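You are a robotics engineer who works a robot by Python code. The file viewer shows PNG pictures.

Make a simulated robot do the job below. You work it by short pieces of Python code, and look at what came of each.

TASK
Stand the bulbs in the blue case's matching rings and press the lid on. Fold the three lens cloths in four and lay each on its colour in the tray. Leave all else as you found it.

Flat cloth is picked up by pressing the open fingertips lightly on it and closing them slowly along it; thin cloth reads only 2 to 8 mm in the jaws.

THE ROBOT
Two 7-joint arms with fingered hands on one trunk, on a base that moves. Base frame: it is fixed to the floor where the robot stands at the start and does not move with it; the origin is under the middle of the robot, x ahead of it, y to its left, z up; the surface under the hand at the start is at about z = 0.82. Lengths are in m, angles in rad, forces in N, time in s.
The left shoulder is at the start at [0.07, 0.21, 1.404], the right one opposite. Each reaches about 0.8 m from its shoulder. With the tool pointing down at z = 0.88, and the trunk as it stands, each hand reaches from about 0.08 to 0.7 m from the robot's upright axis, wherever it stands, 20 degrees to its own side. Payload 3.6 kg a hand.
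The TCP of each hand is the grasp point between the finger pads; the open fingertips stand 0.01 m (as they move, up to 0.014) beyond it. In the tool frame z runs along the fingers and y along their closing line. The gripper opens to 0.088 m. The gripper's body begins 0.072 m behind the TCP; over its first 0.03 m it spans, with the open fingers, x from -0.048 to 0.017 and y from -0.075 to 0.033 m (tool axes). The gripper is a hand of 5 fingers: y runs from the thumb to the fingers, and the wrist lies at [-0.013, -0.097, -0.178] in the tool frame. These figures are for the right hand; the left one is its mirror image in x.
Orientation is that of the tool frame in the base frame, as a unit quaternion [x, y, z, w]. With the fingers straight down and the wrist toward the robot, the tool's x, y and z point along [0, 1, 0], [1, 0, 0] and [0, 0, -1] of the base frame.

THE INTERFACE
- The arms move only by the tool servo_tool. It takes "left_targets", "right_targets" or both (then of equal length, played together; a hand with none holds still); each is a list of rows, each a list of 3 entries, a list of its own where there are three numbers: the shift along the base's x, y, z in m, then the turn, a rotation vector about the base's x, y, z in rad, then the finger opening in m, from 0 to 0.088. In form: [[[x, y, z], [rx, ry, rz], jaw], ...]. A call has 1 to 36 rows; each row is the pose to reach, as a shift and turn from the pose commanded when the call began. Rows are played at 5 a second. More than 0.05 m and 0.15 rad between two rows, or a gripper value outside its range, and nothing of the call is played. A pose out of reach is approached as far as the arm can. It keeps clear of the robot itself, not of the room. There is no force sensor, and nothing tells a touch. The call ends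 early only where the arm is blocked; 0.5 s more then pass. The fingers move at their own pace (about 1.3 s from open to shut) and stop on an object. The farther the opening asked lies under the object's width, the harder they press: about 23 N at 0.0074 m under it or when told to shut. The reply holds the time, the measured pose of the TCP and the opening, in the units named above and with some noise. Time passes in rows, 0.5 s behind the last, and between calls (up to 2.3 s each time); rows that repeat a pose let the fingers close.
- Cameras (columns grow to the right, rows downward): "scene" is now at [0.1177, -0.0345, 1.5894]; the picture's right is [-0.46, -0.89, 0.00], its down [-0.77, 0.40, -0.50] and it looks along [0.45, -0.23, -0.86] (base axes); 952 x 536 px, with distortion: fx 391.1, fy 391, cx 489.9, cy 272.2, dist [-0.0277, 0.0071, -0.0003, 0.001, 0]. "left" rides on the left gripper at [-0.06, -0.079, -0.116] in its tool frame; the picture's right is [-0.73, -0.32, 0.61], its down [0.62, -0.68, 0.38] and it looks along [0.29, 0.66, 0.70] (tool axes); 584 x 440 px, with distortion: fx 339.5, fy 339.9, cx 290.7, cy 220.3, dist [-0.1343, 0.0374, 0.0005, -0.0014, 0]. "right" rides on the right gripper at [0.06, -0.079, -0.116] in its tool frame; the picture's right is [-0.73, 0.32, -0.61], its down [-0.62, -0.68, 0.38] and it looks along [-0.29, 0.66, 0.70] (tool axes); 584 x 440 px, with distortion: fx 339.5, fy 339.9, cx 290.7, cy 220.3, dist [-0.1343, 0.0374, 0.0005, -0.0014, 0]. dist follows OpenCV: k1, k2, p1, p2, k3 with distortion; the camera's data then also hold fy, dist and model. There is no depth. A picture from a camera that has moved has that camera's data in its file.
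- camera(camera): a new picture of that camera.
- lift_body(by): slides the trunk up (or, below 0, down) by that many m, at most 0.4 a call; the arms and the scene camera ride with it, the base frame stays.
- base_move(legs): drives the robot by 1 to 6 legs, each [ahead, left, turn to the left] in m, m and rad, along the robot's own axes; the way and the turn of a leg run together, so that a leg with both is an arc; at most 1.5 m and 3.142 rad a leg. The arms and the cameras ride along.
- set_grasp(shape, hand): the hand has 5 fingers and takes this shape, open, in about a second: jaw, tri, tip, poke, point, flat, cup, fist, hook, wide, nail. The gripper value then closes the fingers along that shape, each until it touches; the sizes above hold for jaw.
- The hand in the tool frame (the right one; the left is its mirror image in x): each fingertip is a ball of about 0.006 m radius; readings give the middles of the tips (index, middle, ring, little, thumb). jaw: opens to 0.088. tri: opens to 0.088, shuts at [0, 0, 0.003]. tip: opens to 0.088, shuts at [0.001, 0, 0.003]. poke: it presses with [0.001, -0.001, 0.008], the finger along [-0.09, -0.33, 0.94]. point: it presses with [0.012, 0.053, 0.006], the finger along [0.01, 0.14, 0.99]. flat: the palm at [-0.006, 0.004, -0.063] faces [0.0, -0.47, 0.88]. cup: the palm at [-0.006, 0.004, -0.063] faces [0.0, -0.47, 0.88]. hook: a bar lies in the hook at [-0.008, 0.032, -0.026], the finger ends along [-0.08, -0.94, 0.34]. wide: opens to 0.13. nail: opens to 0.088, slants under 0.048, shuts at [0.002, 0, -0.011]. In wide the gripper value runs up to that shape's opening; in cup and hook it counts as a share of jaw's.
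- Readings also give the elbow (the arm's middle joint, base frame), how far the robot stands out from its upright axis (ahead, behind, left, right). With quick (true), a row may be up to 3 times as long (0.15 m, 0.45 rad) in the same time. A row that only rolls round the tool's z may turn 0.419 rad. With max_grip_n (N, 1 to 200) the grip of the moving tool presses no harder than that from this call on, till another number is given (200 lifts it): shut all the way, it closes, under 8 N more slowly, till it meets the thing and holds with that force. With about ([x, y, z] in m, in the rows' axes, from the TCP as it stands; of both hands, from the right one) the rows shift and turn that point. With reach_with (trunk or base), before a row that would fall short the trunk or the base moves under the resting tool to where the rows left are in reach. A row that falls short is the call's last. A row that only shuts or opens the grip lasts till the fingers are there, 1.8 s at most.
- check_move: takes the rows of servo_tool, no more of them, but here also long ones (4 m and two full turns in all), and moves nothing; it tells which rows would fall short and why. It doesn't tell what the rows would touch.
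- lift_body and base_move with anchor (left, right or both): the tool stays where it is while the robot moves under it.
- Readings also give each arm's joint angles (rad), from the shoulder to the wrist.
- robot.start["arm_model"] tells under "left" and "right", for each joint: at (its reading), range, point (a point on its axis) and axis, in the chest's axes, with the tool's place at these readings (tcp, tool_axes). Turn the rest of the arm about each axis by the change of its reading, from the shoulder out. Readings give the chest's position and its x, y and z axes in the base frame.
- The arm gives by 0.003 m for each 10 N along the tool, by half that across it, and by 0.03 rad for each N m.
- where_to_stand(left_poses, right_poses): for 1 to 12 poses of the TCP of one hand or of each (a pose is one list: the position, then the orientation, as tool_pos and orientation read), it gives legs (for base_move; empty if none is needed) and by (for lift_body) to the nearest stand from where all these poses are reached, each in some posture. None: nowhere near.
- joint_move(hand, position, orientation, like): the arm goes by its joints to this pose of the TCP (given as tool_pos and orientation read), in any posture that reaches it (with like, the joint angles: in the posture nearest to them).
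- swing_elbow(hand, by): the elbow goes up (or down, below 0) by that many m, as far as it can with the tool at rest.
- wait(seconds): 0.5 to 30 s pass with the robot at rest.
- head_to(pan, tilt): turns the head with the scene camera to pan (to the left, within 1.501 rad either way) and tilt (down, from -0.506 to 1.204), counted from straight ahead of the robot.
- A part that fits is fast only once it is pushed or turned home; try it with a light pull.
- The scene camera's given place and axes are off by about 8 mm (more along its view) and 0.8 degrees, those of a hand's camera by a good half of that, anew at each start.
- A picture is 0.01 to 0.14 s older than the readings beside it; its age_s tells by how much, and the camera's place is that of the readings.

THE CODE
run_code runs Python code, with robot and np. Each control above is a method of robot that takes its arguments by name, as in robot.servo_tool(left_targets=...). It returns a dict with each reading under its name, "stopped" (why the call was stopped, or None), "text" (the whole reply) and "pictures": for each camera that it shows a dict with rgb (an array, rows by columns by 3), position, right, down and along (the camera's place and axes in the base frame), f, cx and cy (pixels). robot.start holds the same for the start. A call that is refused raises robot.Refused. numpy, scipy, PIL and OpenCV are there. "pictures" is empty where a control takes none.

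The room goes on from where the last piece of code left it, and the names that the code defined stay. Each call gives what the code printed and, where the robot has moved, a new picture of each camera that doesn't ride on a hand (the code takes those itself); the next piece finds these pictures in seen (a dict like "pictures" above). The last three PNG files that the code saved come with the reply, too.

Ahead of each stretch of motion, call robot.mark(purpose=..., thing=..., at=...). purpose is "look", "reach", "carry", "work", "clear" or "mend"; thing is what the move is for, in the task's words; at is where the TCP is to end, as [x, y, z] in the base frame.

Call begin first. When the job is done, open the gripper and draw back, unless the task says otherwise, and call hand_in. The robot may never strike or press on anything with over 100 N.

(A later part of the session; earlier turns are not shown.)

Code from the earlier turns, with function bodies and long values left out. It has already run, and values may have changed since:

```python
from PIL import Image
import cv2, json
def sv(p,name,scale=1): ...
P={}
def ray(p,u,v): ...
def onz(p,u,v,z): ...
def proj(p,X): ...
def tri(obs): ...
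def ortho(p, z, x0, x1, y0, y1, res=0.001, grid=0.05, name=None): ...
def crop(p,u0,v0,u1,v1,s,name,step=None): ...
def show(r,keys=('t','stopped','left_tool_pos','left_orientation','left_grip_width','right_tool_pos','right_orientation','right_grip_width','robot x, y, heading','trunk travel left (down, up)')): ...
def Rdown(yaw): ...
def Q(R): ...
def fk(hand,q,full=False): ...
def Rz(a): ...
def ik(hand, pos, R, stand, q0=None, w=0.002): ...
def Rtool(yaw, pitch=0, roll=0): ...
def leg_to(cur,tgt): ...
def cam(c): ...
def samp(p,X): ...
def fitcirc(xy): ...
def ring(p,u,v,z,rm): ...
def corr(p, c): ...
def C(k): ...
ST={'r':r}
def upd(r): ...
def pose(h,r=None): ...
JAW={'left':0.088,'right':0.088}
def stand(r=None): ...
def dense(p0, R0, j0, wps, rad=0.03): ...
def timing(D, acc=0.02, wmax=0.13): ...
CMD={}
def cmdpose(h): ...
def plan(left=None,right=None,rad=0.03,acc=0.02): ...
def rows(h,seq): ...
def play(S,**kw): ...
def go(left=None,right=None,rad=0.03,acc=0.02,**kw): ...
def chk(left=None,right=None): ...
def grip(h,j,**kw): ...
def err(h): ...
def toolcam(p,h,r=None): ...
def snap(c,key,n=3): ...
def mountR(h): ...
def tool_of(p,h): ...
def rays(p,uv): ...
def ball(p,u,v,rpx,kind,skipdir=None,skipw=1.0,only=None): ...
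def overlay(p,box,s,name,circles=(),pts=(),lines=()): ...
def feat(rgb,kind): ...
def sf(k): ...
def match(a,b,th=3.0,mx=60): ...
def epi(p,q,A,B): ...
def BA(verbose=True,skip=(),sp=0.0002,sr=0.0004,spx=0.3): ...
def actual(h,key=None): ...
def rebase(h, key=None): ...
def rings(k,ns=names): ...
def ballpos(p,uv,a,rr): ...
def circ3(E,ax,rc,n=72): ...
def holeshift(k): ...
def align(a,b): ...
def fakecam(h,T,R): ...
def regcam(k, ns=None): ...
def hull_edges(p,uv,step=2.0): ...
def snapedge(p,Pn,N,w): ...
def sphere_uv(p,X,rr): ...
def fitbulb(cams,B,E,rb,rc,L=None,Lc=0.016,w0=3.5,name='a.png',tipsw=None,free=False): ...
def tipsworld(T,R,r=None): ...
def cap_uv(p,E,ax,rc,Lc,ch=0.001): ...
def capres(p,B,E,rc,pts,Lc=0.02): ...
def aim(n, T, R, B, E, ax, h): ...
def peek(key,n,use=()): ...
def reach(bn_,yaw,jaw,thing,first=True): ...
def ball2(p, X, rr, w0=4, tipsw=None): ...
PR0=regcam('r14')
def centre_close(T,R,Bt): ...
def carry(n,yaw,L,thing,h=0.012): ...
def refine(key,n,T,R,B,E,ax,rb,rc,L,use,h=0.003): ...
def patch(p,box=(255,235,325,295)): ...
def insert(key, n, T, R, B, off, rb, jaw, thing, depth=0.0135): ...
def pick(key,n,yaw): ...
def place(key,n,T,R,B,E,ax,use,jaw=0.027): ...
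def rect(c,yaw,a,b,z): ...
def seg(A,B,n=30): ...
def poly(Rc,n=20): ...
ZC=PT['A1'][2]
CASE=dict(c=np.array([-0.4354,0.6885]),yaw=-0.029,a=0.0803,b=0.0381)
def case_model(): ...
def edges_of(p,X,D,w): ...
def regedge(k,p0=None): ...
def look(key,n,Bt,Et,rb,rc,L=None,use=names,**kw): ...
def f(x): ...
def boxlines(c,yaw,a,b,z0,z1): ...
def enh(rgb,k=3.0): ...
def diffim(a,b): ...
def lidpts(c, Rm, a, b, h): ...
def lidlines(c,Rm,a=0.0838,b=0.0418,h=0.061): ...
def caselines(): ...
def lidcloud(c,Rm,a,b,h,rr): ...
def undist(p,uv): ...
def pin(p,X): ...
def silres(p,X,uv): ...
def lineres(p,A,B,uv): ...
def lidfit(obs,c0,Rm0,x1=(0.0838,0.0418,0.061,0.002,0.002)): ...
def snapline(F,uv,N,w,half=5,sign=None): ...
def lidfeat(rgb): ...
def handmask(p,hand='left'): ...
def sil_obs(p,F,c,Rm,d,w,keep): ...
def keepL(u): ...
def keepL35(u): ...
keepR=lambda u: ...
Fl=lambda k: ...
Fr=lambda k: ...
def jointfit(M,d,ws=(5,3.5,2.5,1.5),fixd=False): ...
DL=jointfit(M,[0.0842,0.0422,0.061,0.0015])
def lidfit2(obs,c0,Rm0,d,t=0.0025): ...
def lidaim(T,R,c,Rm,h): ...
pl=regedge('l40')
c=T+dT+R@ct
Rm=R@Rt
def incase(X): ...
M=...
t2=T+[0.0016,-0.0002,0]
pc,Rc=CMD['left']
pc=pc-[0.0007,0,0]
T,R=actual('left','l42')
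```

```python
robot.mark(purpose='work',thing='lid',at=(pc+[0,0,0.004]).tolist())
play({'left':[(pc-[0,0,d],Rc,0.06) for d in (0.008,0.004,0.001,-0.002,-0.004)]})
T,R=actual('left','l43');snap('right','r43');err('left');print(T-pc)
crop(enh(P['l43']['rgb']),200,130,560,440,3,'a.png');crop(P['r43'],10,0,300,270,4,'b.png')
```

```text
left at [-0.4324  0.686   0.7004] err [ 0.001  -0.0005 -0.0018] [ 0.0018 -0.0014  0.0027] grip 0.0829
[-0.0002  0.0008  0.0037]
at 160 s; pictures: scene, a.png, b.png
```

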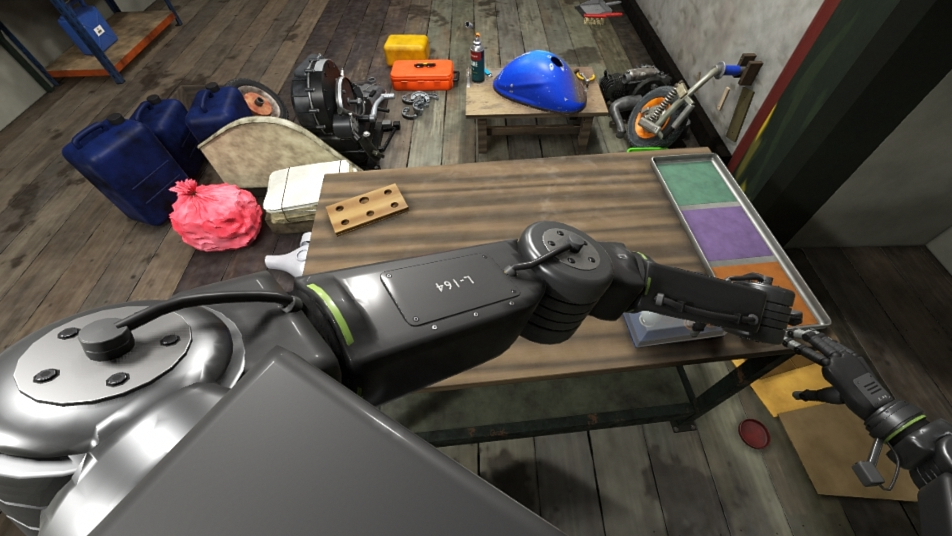

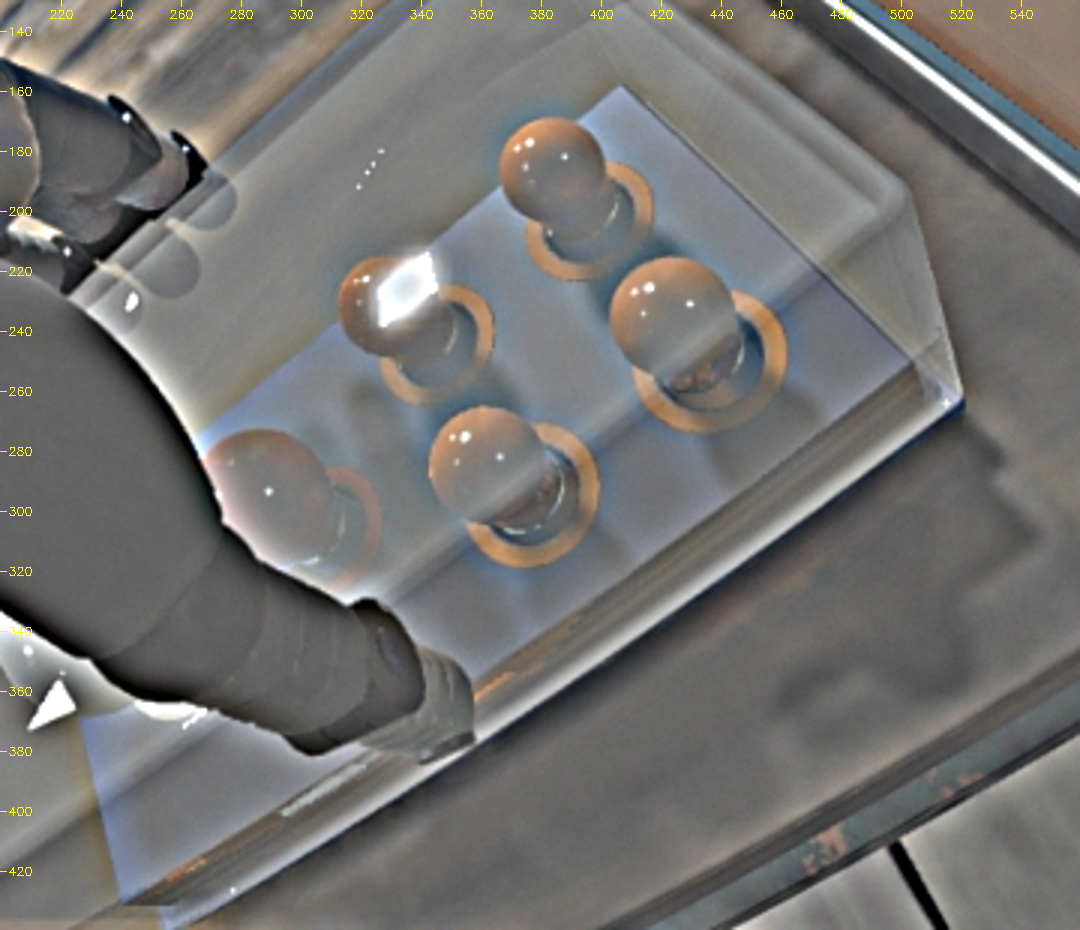

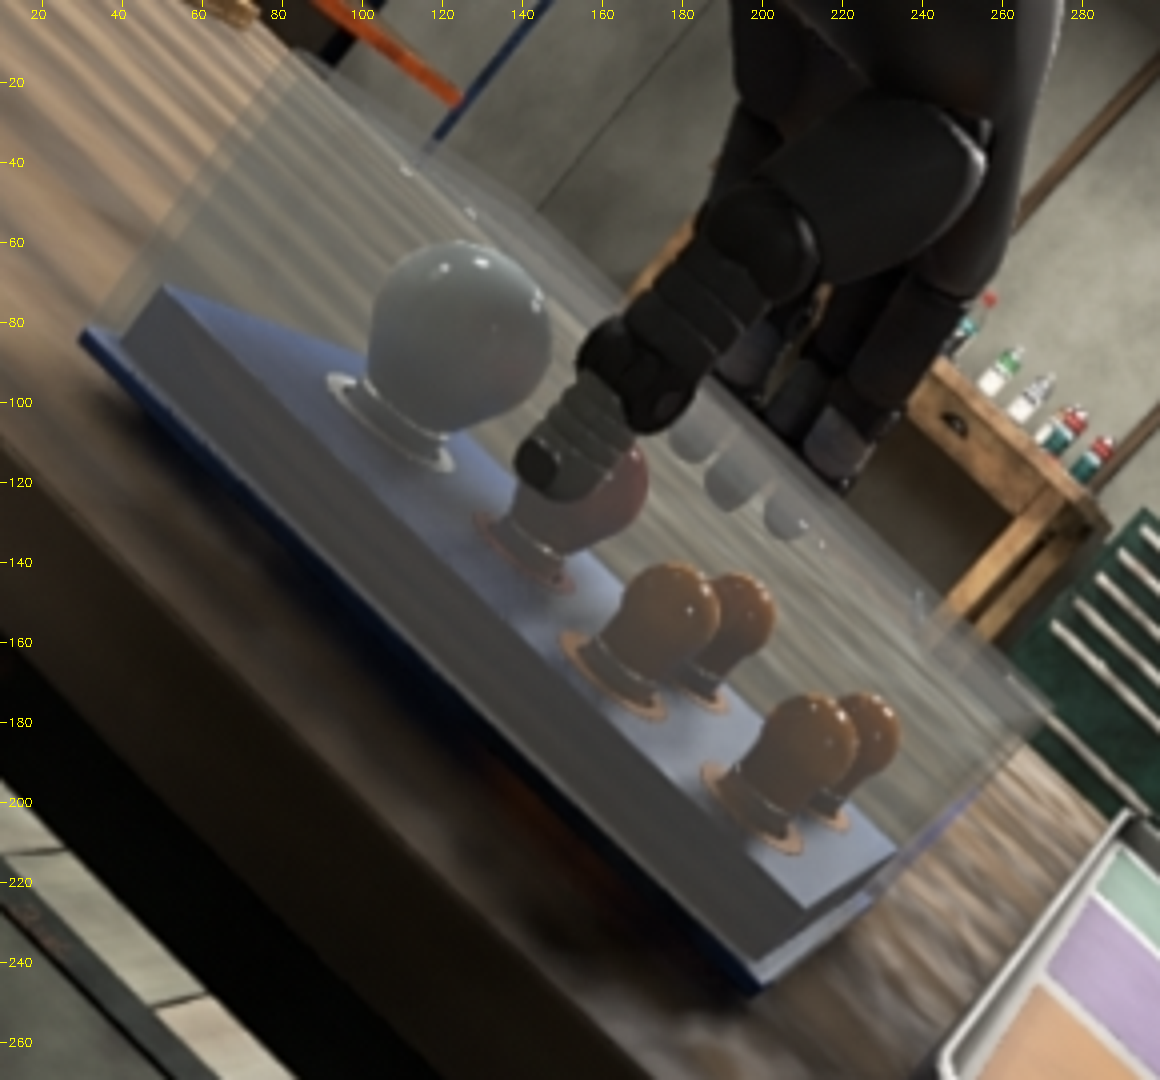

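```python
robot.mark(purpose='clear',thing='lid',at=(pc+[0,0,0.08]).tolist())
play({'left':[(pc-[0,0,d],Rc,0.06) for d in (-0.002,0.0005,0.0025)]})
grip('left',0.108)
def body(x,y,z,st=None):
    st=st or stand();return np.r_[np.array(st[:2])+Rz(st[2])[:2,:2]@[x,y],z]
hd=stand()[2];pc,Rc=CMD['left']
CMD.pop('right',None);pr_,Rr_=cmdpose('right')
TL=body(0.44,0.25,0.80);TR=body(0.44,-0.25,0.80)
print(TL,TR,chk(left=[(TL,Rtool(hd-0.3,0.15))],right=[(TR,Rtool(hd+0.3,0.15))])[:100])
go(left=[(pc+[0,0,0.045],Rc,0.108,0.02),(pc+[-0.03,0.0,0.09],Rc,0.1,0.04),(TL,Rtool(hd-0.3,0.15),0.088)],
   right=[(pr_+[0.003,-0.01,0.003],Rr_,0.088),(pr_+[0.01,-0.05,0.03],Rr_,0.088),(TR,Rtool(hd+0.3,0.15),0.088)])
r=upd(robot.set_grasp(shape='jaw',hand='left'));JAW['left']=0.088
err('left');err('right');print(r['stands out'],r['left_elbow'],r['right_elbow'])
p=snap('scene','s44');crop(p,600,270,750,370,8,'a.png')
```

```text
[-0.7841  0.7728  0.8   ] [-0.3912  0.4635  0.8   ] every row is in reach
left fingertips at the last pose, as now bent (base frame): [[-0.733, 0.801, 0
left at [-0.7839  0.7721  0.7998] err [ 0.0002 -0.0007 -0.0002] [-0.0037 -0.0009  0.0034] grip 0.0877
right at [-0.3904  0.4622  0.7996] err [ 0.0008 -0.0013 -0.0004] [-0.0005  0.0051  0.0062] grip 0.0877
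[0.502, 0.267, 0.576, 0.53] [-1.1547, 0.7085, 1.0904] [-0.4555, 0.0536, 0.9117]
at 167 s; pictures: scene, a.png
```

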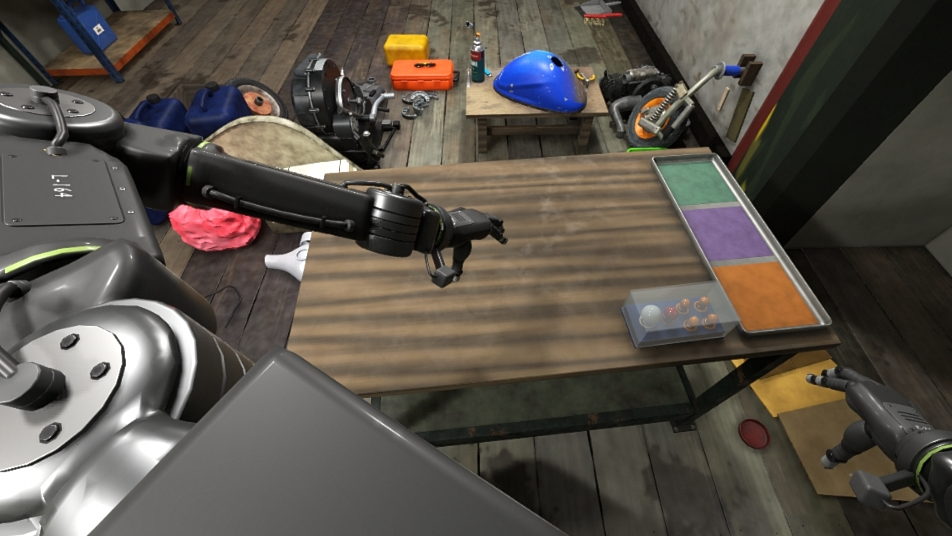

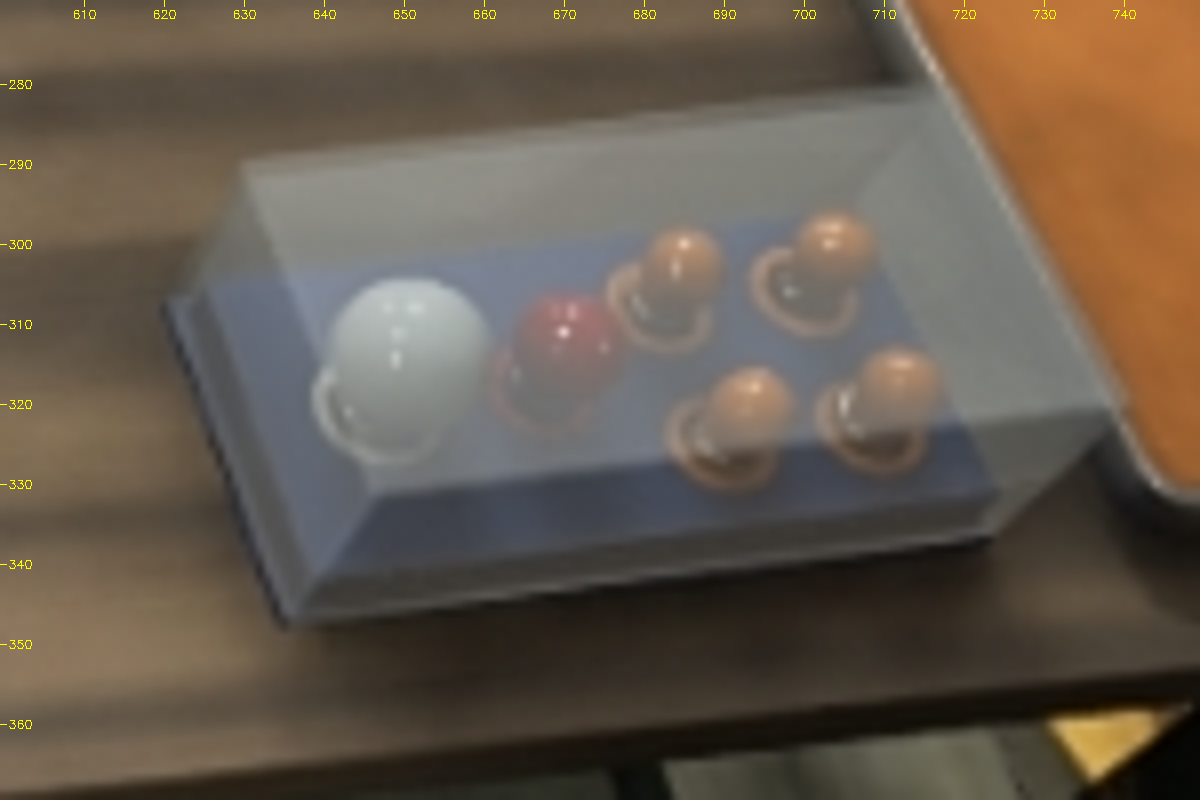

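```python
robot.mark(purpose='reach',thing='lens cloths',at=body(0.44,0.25,1.02,(0.03,0.13,-0.07)).tolist())
r=upd(robot.lift_body(by=0.22))
upd(robot.head_to(pan=-0.1,tilt=0.95))
cur=r['robot x, y, heading'];mid=(-0.5,0.13,0.55)
r=upd(robot.base_move(legs=[leg_to(cur,mid),leg_to(mid,(0.03,0.13,-0.07))]));CMD.clear();show(r)
p=snap('scene','s45');snap('left','l45');snap('right','r45')
sv(np.hstack([P['l45']['rgb'],P['r45']['rgb']]),'a.png')
```

```text
{'t': 178.1, 'stopped': None, 'left_tool_pos': [0.4802, 0.3432, 1.0192], 'left_orientation': [0.824, 0.562, 0.041, 0.063], 'left_grip_width': 0.0877, 'right_tool_pos': [0.4417, -0.1571, 1.0177], 'right_orientation': [0.62, 0.781, 0.059, 0.043], 'right_grip_width': 0.0877, 'robot x, y, heading': [0.0268, 0.1294, -0.08], 'trunk travel left (down, up)': [-0.859, 0.081]}
at 178 s; pictures: scene, a.png
```

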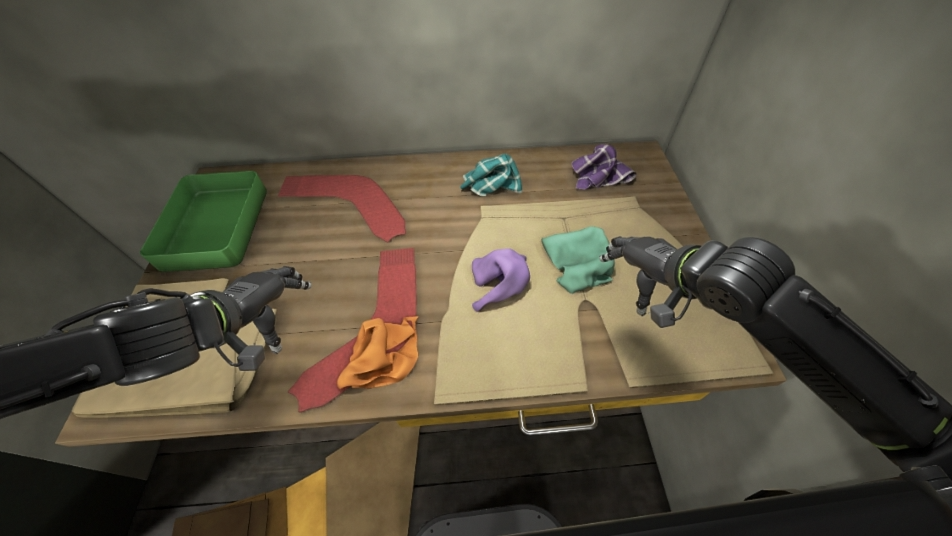

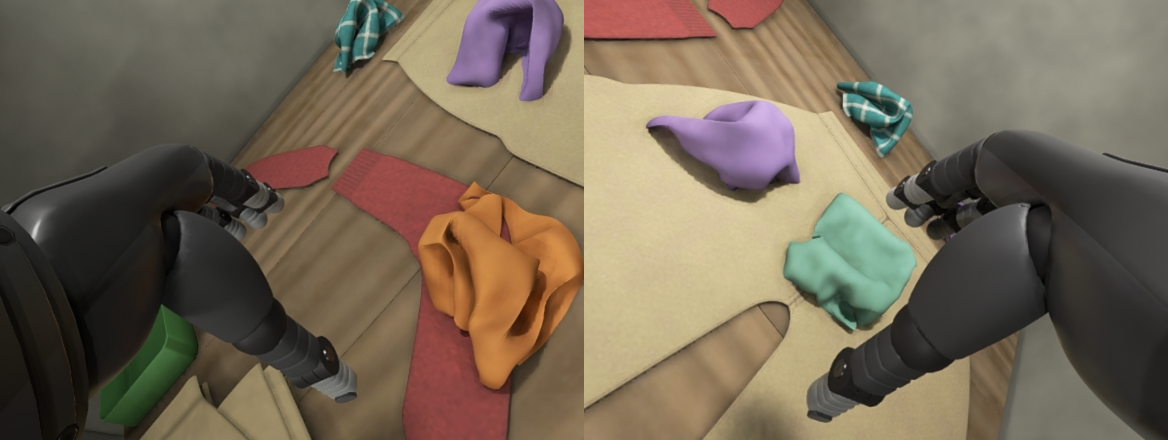

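```python
crop(P['l45'],400,165,584,405,5,'a.png');crop(P['r45'],50,85,350,345,4,'b.png');crop(P['s45'],325,215,635,405,5,'c.png')
print(onz(C('s45'),490,507,0.25),onz(C('s45'),490,507,0.1))
```

```text
[0.2438 0.0905 0.25  ] [0.2548 0.0886 0.1   ]
at 178 s; pictures: a.png, b.png, c.png
```

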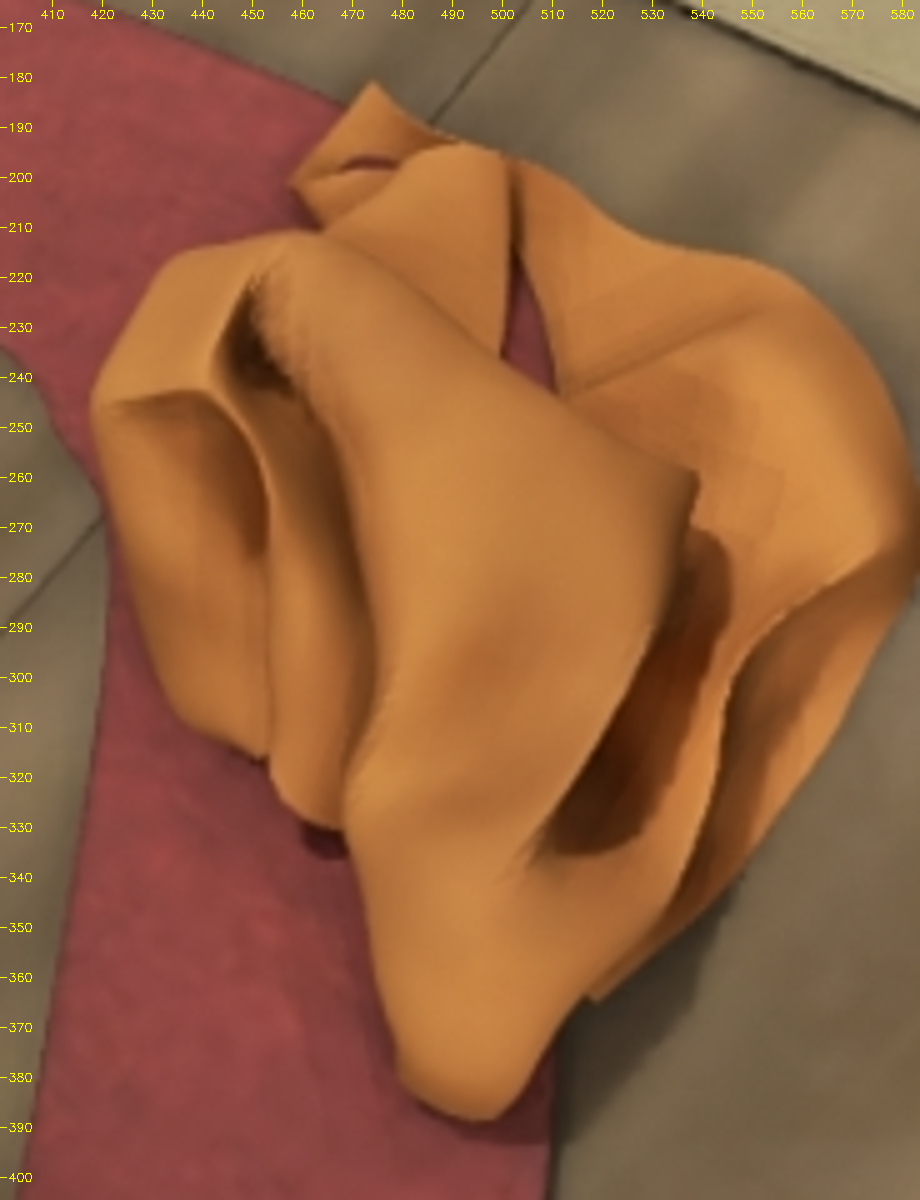

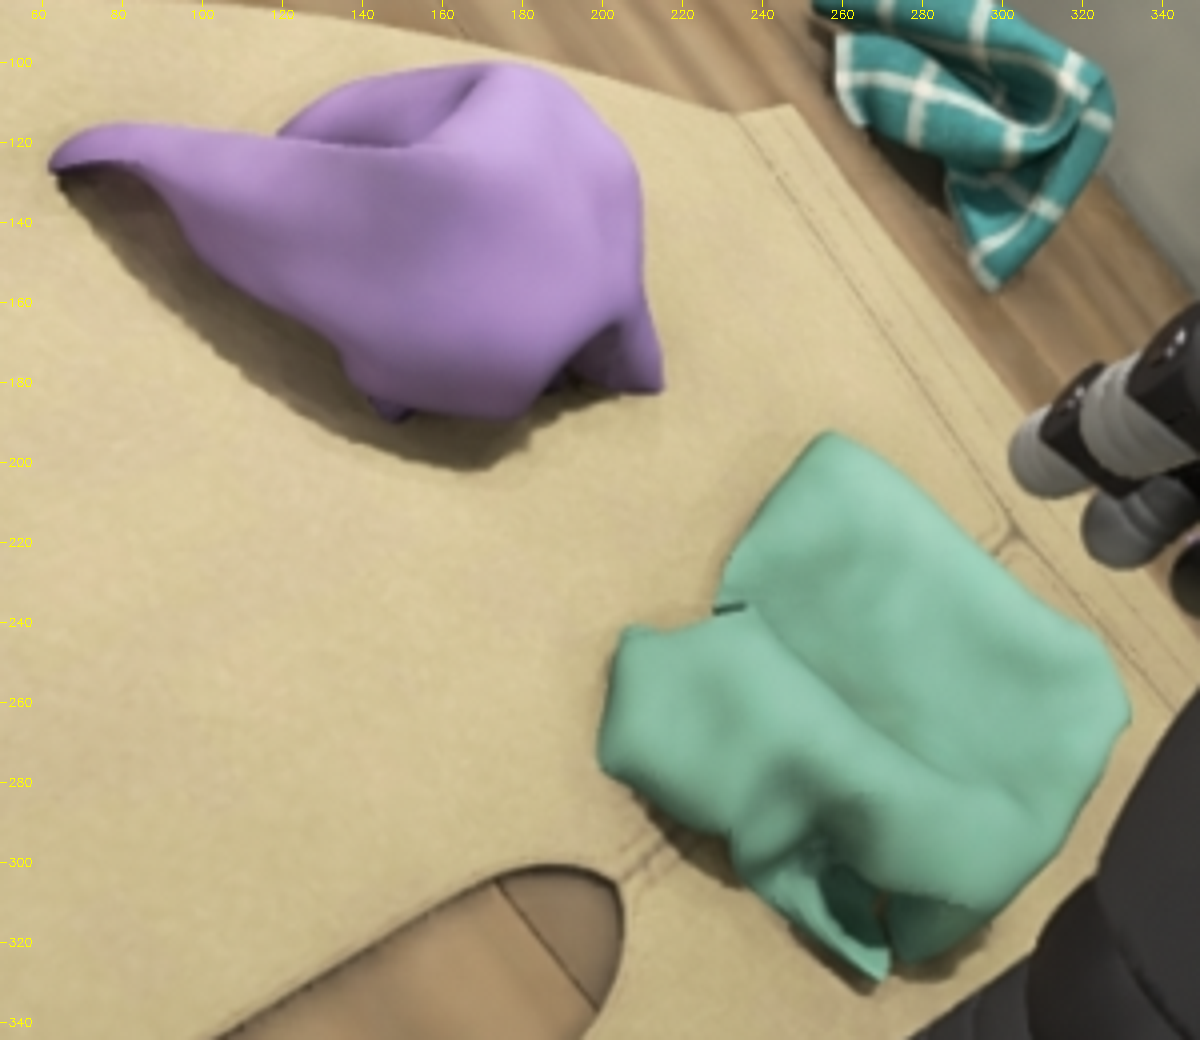

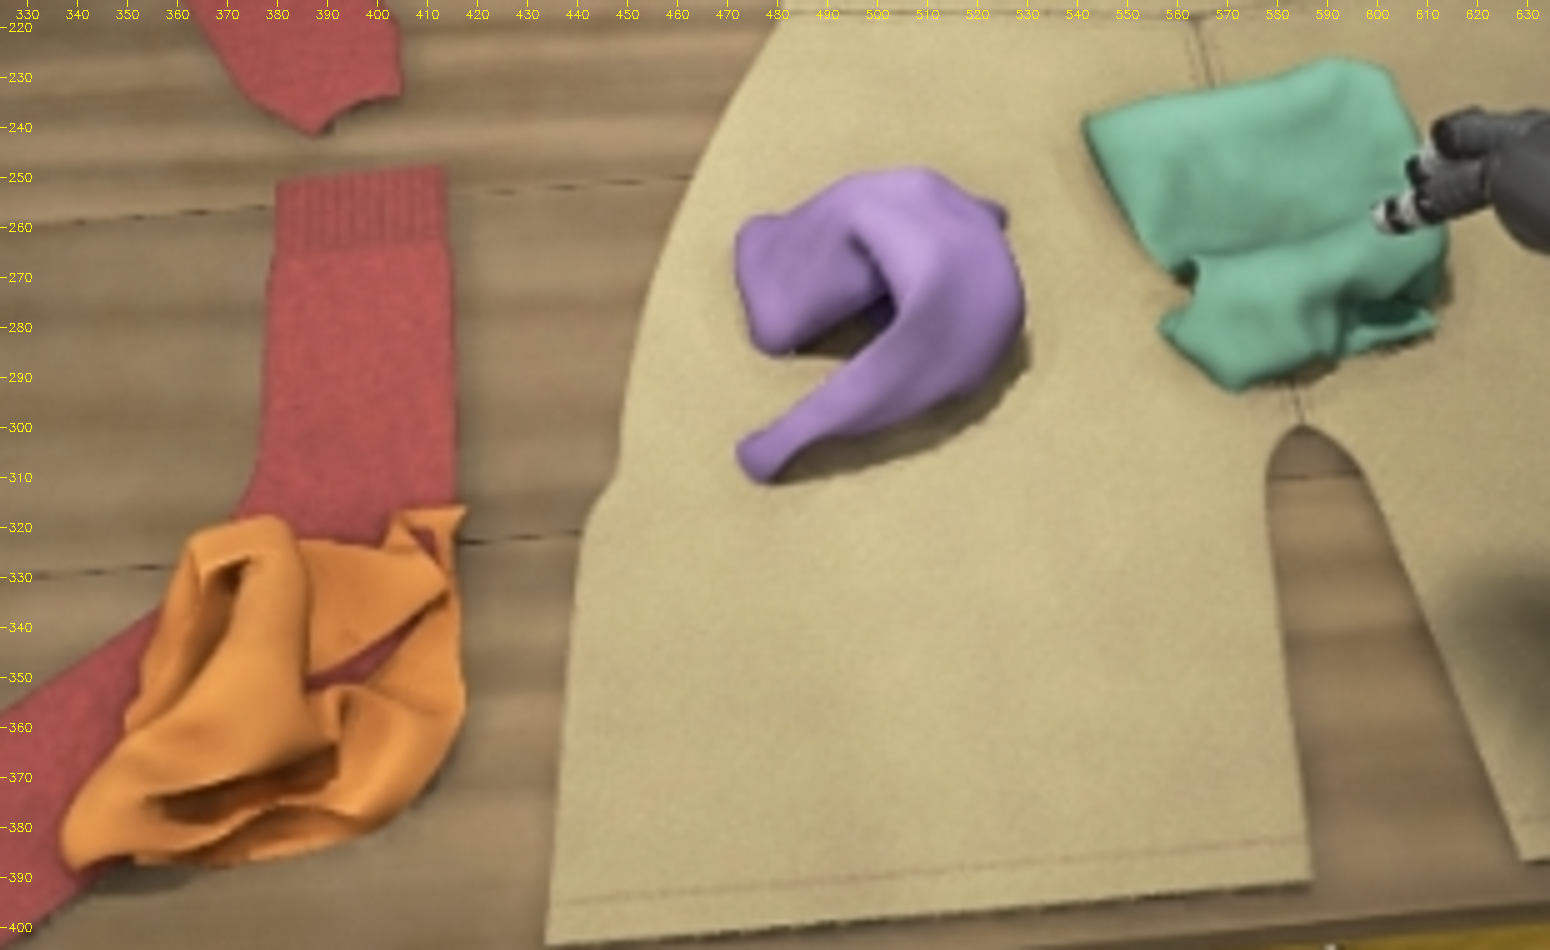

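```python
crop(P['s5'],0,0,260,240,5,'a.png')
for a,b in [('s45','l45'),('s45','r45'),('s45','s0'),('s45','s1'),('l45','r45'),('r45','s1'),('l45','s0')]: print(a,b,match(a,b))
BA(1,sp=0.0007,sr=0.0007,spx=0.25,skip=('r14','l23','l26','l29','l32','l12','l13','l14','l15','l20','l21','l24','l25','l27','l28'))
```

```text
s45 l45 (112, 60, np.float64(-0.31))
s45 r45 (115, 60, np.float64(0.12))
s45 s0 (305, 60, np.float64(-0.06))
s45 s1 (237, 60, np.float64(0.09))
l45 r45 (52, 30, np.float64(-0.05))
r45 s1 (49, 34, np.float64(0.02))
l45 s0 (36, 19, np.float64(-0.31))
cost 1280.8335822257975 n 2011
s [ 0.0006  0.0008 -0.0029 -0.0019  0.0064  0.0119] [0.0007 0.0009 0.0012 0.0008 0.0007 0.0008]
l [-0.0006  0.0024 -0.0067 -0.0005  0.0053 -0.0011] [0.0004 0.0005 0.0012 0.0009 0.0009 0.0008]
r [-0.0044  0.0025  0.0065 -0.005   0.0064 -0.0062] [0.001  0.0008 0.0012 0.0012 0.001  0.001 ]
A1 [-0.4121  0.7059  0.6631] [0.0006 0.0009 0.0011]
A2 [-0.3762  0.7048  0.6631] [0.0006 0.0009 0.0011]
A3 [-0.4132  0.67    0.6632] [0.0006 0.0008 0.0011]
A4 [-0.3772  0.669   0.6631] [0.0006 0.0009 0.0011]
R [-0.4485  0.689   0.6632] [0.0005 0.0008 0.0011]
W [-0.4874  0.6901  0.6632] [0.0005 0.0008 0.0011]
b1 [-1.0578  1.0231  0.6806] [0.0012 0.0016 0.0017]
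b2 [-1.0038  1.043   0.6806] [0.0007 0.0009 0.0012]
b3 [-1.0741  1.0683  0.6809] [0.001  0.0011 0.0014]
b4 [-0.965   1.1075  0.6808] [0.0007 0.0011 0.0013]
bR [-0.9485  1.0617  0.684 ] [0.0007 0.0011 0.0014]
bW [-1.0189  1.0865  0.6888] [0.0009 0.0015 0.0017]
at 178 s; pictures: a.png
```

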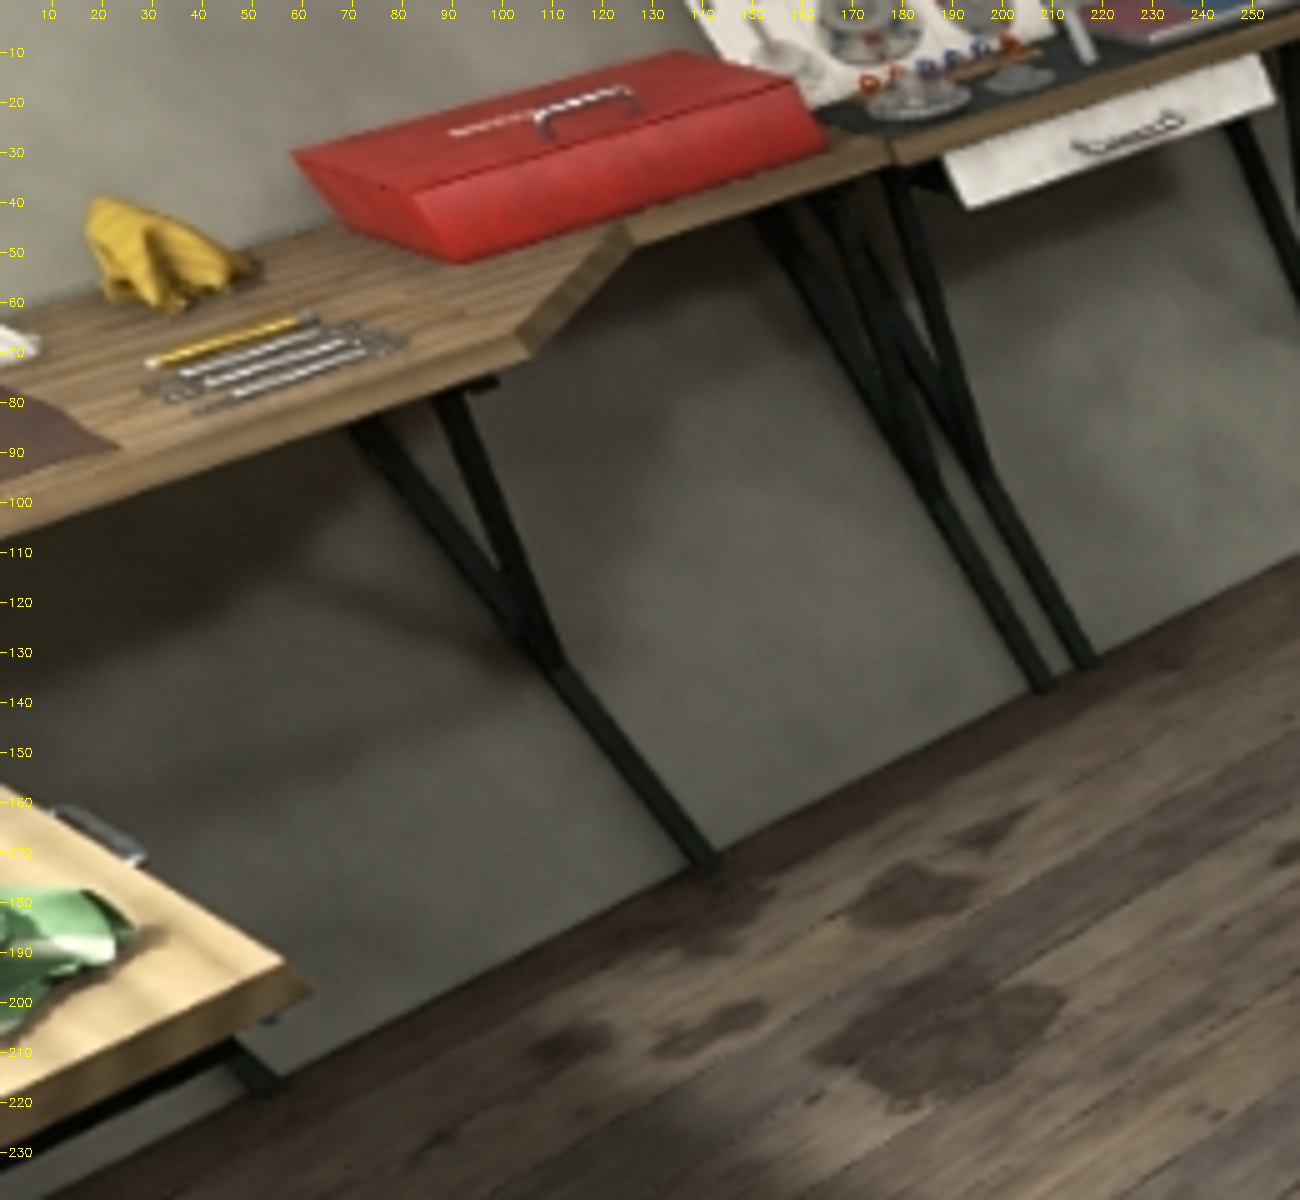

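```python
def T3(*obs):
    X,e=tri([(C(k),u,v) for k,u,v in obs]);return np.round(X,4),np.abs(e).max()
print('shorts corner',T3(('s45',433.6,403.5),('s0',332.5,413),('s1',512.5,425)))
print('shorts crotch',T3(('s45',585,299.5),('r45',203,303),('s1',702,452)))
print('sock',T3(('s45',380,251),('l45',332,188)),T3(('s45',413,247.5),('l45',363,150)))
print('orange corner',T3(('s45',418,315.5),('l45',474,181)))
print('orange corner2',T3(('s45',351,387),('l45',519,365)))
print('orange peak',T3(('s45',392,364),('l45',539,260)))
print('orange knob',T3(('s45',339,385),('l45',494,386)))
print('purple arm end',T3(('s45',475.5,309),('r45',63,125.5),('l45',531,98)))
print('purple corner',T3(('s45',525.5,256),('r45',215,182),('s1',675,374)))
print('purple top',T3(('s45',508,262),('r45',175,115)))
print('green corner',T3(('s45',611.5,280),('r45',270,329),('s1',748,458)))
print('green fl',T3(('s45',541,239),('r45',257,192),('s1',703,369)))
ortho(C('s45'),0.83,0.35,0.8,-0.32,0.4,0.0007,0.05,'a.png')
```

```text
shorts corner (array([0.3775, 0.1657, 0.8207]), np.float64(0.3))
shorts crotch (array([ 0.5245, -0.1614,  0.8356]), np.float64(0.7))
sock (array([0.7433, 0.2476, 0.8224]), np.float64(0.4)) (array([0.7454, 0.1737, 0.8155]), np.float64(0.1))
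orange corner (array([0.5571, 0.1765, 0.8265]), np.float64(0.5))
orange corner2 (array([0.4312, 0.3073, 0.8313]), np.float64(0.1))
orange peak (array([0.4582, 0.2309, 0.8394]), np.float64(0.4))
orange knob (array([0.4382, 0.3299, 0.8294]), np.float64(2.2))
purple arm end (array([0.552 , 0.0616, 0.824 ]), np.float64(3.1))
purple corner (array([ 0.6635, -0.072 ,  0.8252]), np.float64(0.4))
purple top (array([ 0.5924, -0.013 ,  0.9086]), np.float64(2.4))
green corner (array([ 0.5602, -0.2337,  0.8362]), np.float64(0.6))
green fl (array([ 0.697 , -0.1161,  0.8384]), np.float64(0.5))
at 178 s; pictures: a.png
```

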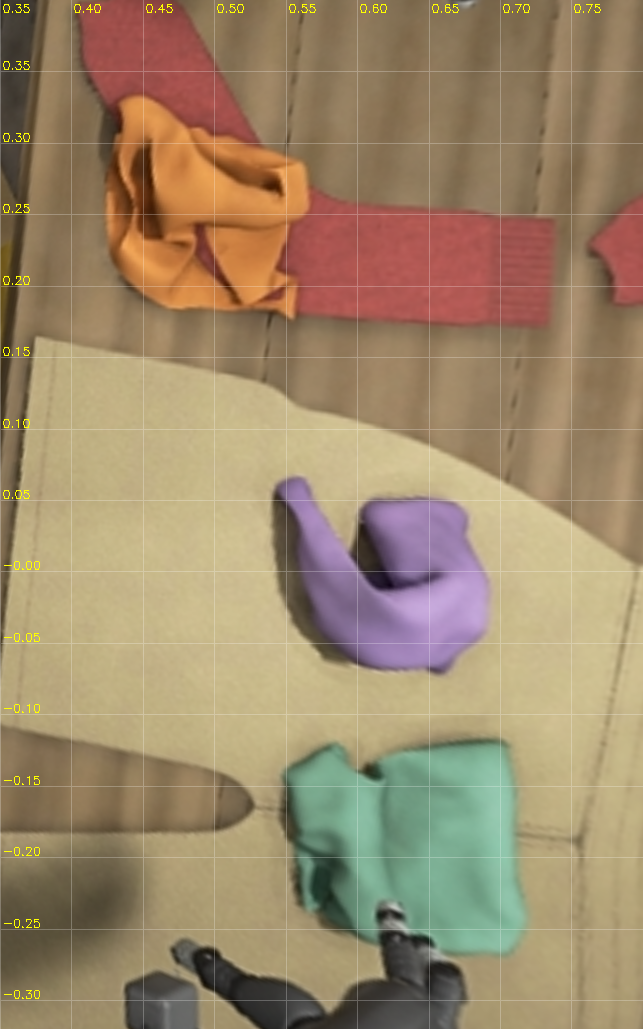

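```python
CMD['left']=tool_of(P['l45'],'left');CMD['right']=tool_of(P['r45'],'right')
Ro=Rtool(-1.0,0.0);Go=np.array([0.549,0.184,0.83])
print(chk(left=[(Go+[0,0,0.04],Ro),(Go,Ro)])[:60],ik('left',Go,Ro,stand()))
robot.mark(purpose='reach',thing='orange lens cloth',at=(Go+[0,0,0.04]).tolist())
go(left=[(Go+[-0.005,0.02,0.09],Ro,0.05),(Go+[0,0,0.04],Ro,0.04,0.02)])
T,R=actual('left','l46');err('left');snap('scene','s46');sv(P['l46'],'a.png',2)
```

```text
every row is in reach
left fingertips at the last pose, as n (array([ 0.6511,  0.5385, -1.1546,  1.3225,  1.0452, -0.6491, -0.3103]), np.float64(1.2585038890834134e-06), array([0.3023, 0.4542, 1.1105]))
left at [0.5465 0.1847 0.8697] err [-0.0025  0.0007 -0.0003] [-0.0006  0.0019  0.0031] grip 0.0379
at 181 s; pictures: scene, a.png
```

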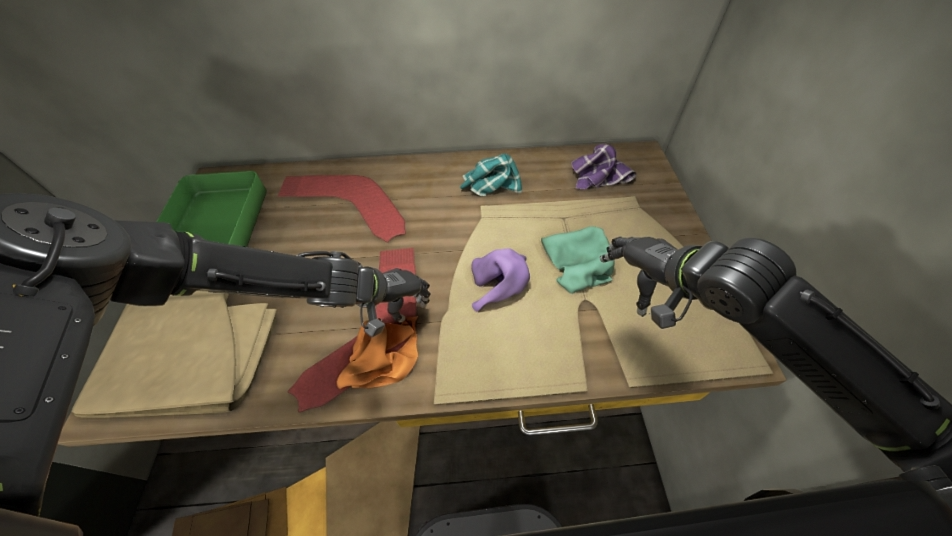

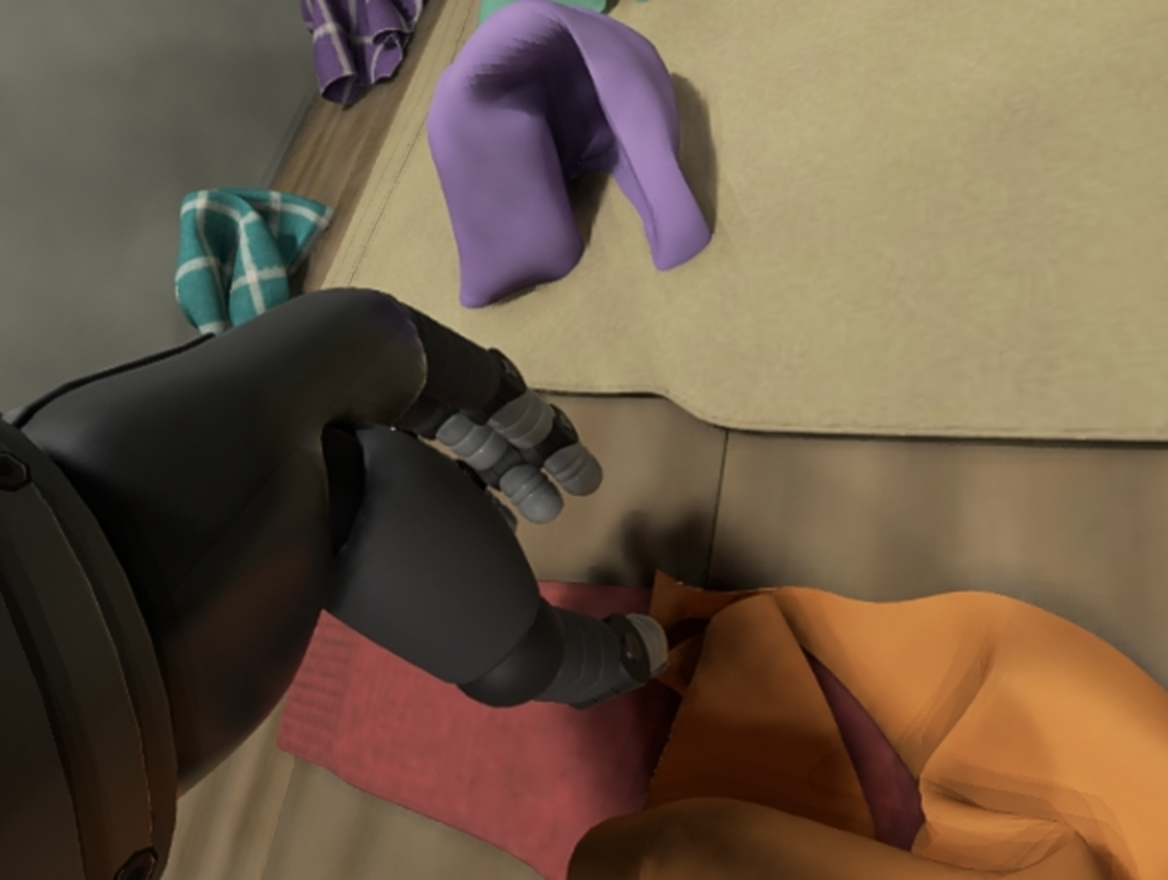

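```python
print(T3(('s45',418,315.5),('l45',474,181),('l46',328.3,285)),T3(('l45',474,181),('l46',328.3,285)))
print('sock',T3(('s45',380,251),('l45',332,188),('l46',138.5,373)))
print('seam/shorts',T3(('s45',441,321),('l46',363,214.5)))
print(match('l46','l45'),match('l46','s45'))
def cloud(a,b,box=None,th=1.0):
    pa,da,sa=sf(a);pb,db,sb=sf(b);m=[x for x,y in cv2.BFMatcher().knnMatch(da,db,k=2) if x.distance<0.8*y.distance];out=[]
    for x in m:
        X,e=tri([(C(a),*pa[x.queryIdx]),(C(b),*pb[x.trainIdx])])
        if np.abs(e).max()<th: out.append(X)
    return np.array(out)
X=cloud('l46','s45');k=(np.abs(X[:,2]-0.82)<0.012);print(len(X),np.median(X[k,2]),np.sort(X[k,2]))
crop(enh(P['l46']['rgb'],2),290,260,440,400,7,'a.png')
```

```text
(array([0.5568, 0.1767, 0.8257]), np.float64(2.1)) (array([0.5532, 0.1787, 0.8303]), np.float64(1.2))
sock (array([0.7431, 0.2483, 0.8222]), np.float64(1.8))
seam/shorts (array([0.5386, 0.1328, 0.8206]), np.float64(1.5))
(99, 56, np.float64(0.02)) (40, 18, np.float64(0.12))
17 0.8192640469039427 [0.8192 0.8194]
at 181 s; pictures: a.png
```

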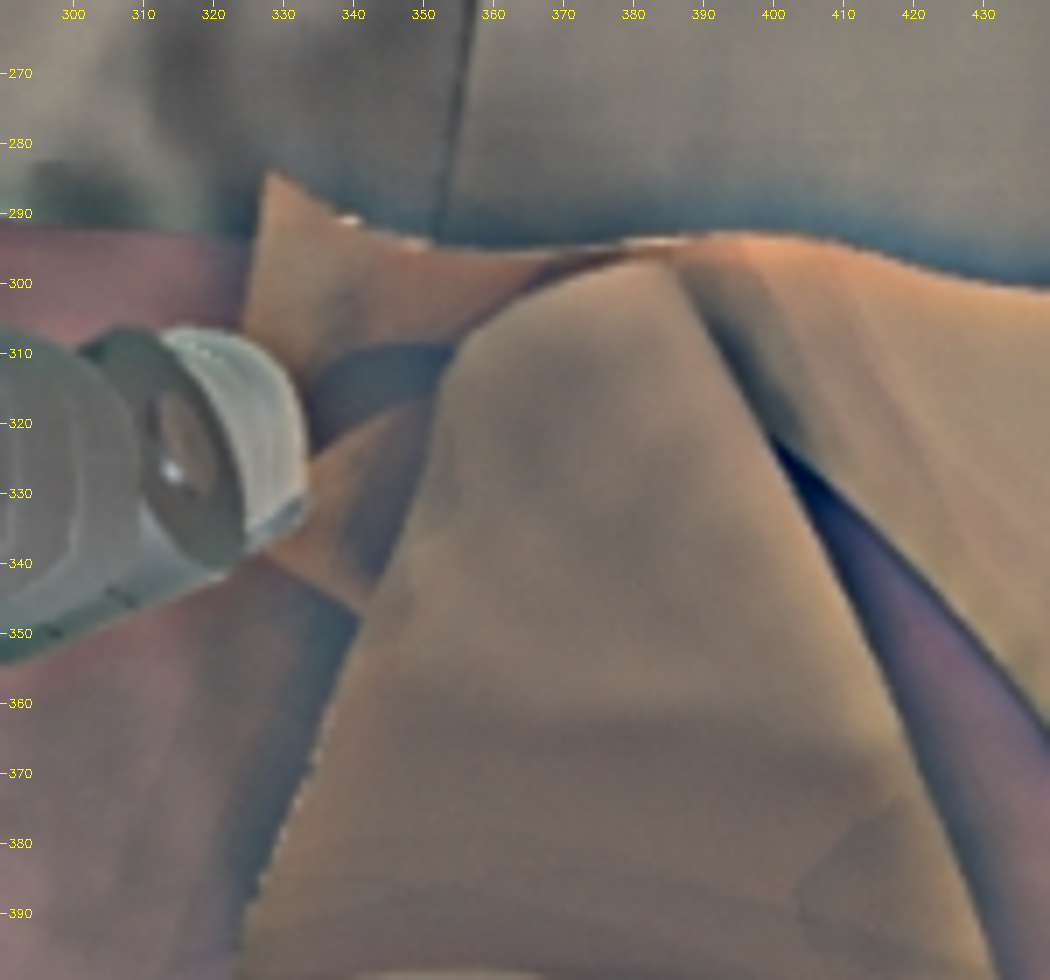

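```python
CMD['left']=(T,R);Go=np.array([0.549,0.1845,0.829])
robot.mark(purpose='reach',thing='orange lens cloth',at=Go.tolist())
go(left=[(Go+[0,0,0.01],Ro,0.036,0.015),(Go,Ro,0.036,0.005)])
T,R=actual('left','l47');err('left');print(T-Go)
play({'left':[(Go,Ro,j) for j in (0.028,0.02,0.012,0.004,0.0,0.0)]},max_grip_n=200)
T,R=actual('left','l48');err('left');print(T-Go,ST['r']['left_fingertips'])
crop(P['l47'],200,180,450,400,3,'a.png');a=np.array(Image.open('a.png'));crop(P['l48'],200,180,450,400,3,'a.png');Image.fromarray(np.hstack([a,np.array(Image.open('a.png'))])).save('a.png')
```

```text
left at [0.5487 0.1822 0.8312] err [-0.0003 -0.0023  0.0022] [ 0.0011 -0.0038  0.0012] grip 0.0358
[ 0.0019 -0.0026  0.0027]
left at [0.5516 0.1824 0.8315] err [ 0.0026 -0.0021  0.0025] [-0.0002 -0.0063  0.0031] grip 0.0
[ 0.0017 -0.0024  0.0022] [[-0.0063, 0.0027, 0.0042], [0.0091, 0.0013, 0.0043], [0.023, -0.0017, -0.0004], [0.0363, 0.0001, -0.0097], [0.0015, -0.0035, 0.0034]]
at 185 s; pictures: scene, a.png
```

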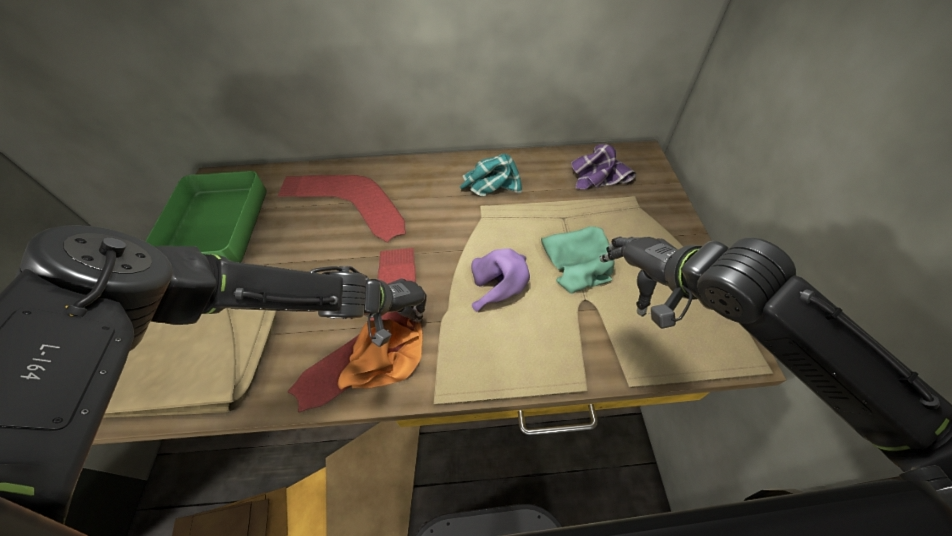

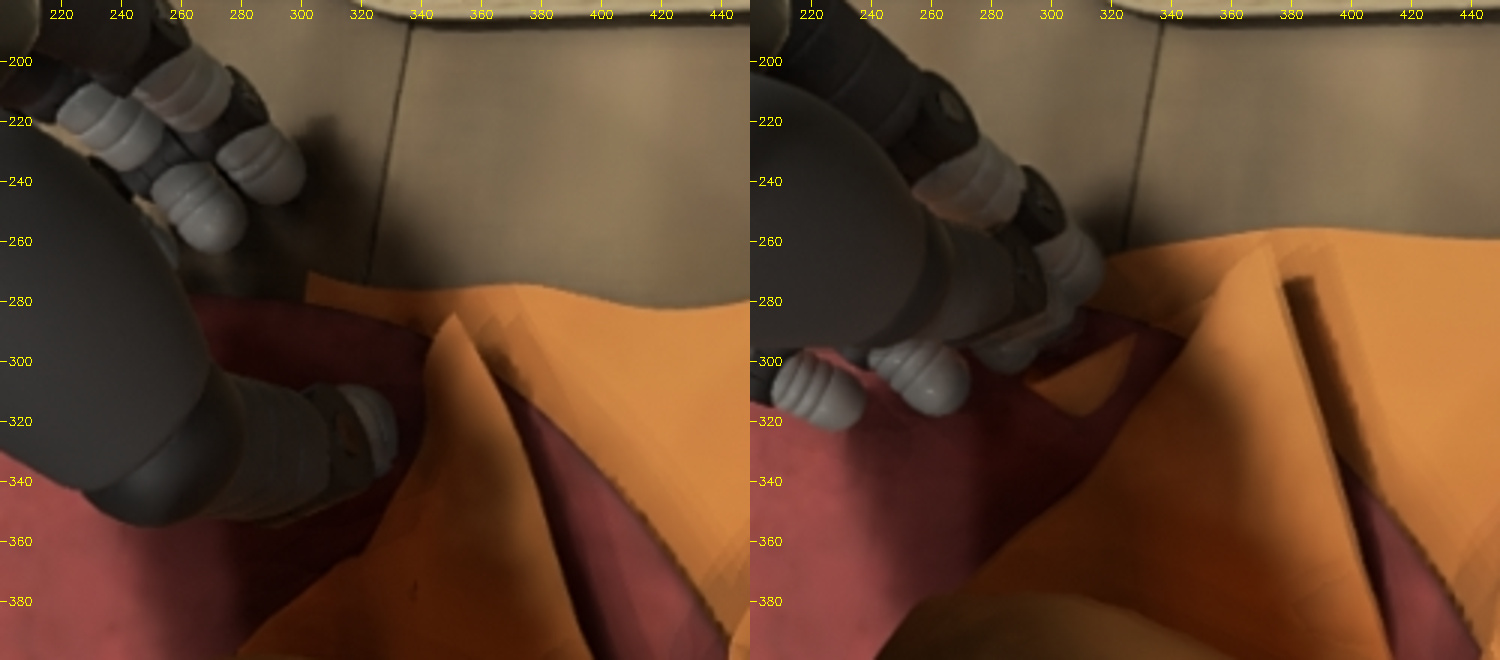

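```python
robot.mark(purpose='carry',thing='orange lens cloth',at=(Go+[0,0,0.05]).tolist())
go(left=[(Go+[-0.005,0,0.05],Ro,0.0,0.012)])
T,R=actual('left','l49');err('left');sv(P['l49'],'a.png',2)
```

```text
left at [0.5463 0.1824 0.8781] err [ 0.0023 -0.0021 -0.0009] [ 0.0011 -0.0038 -0.0013] grip 0.0
at 188 s; pictures: scene, a.png
```

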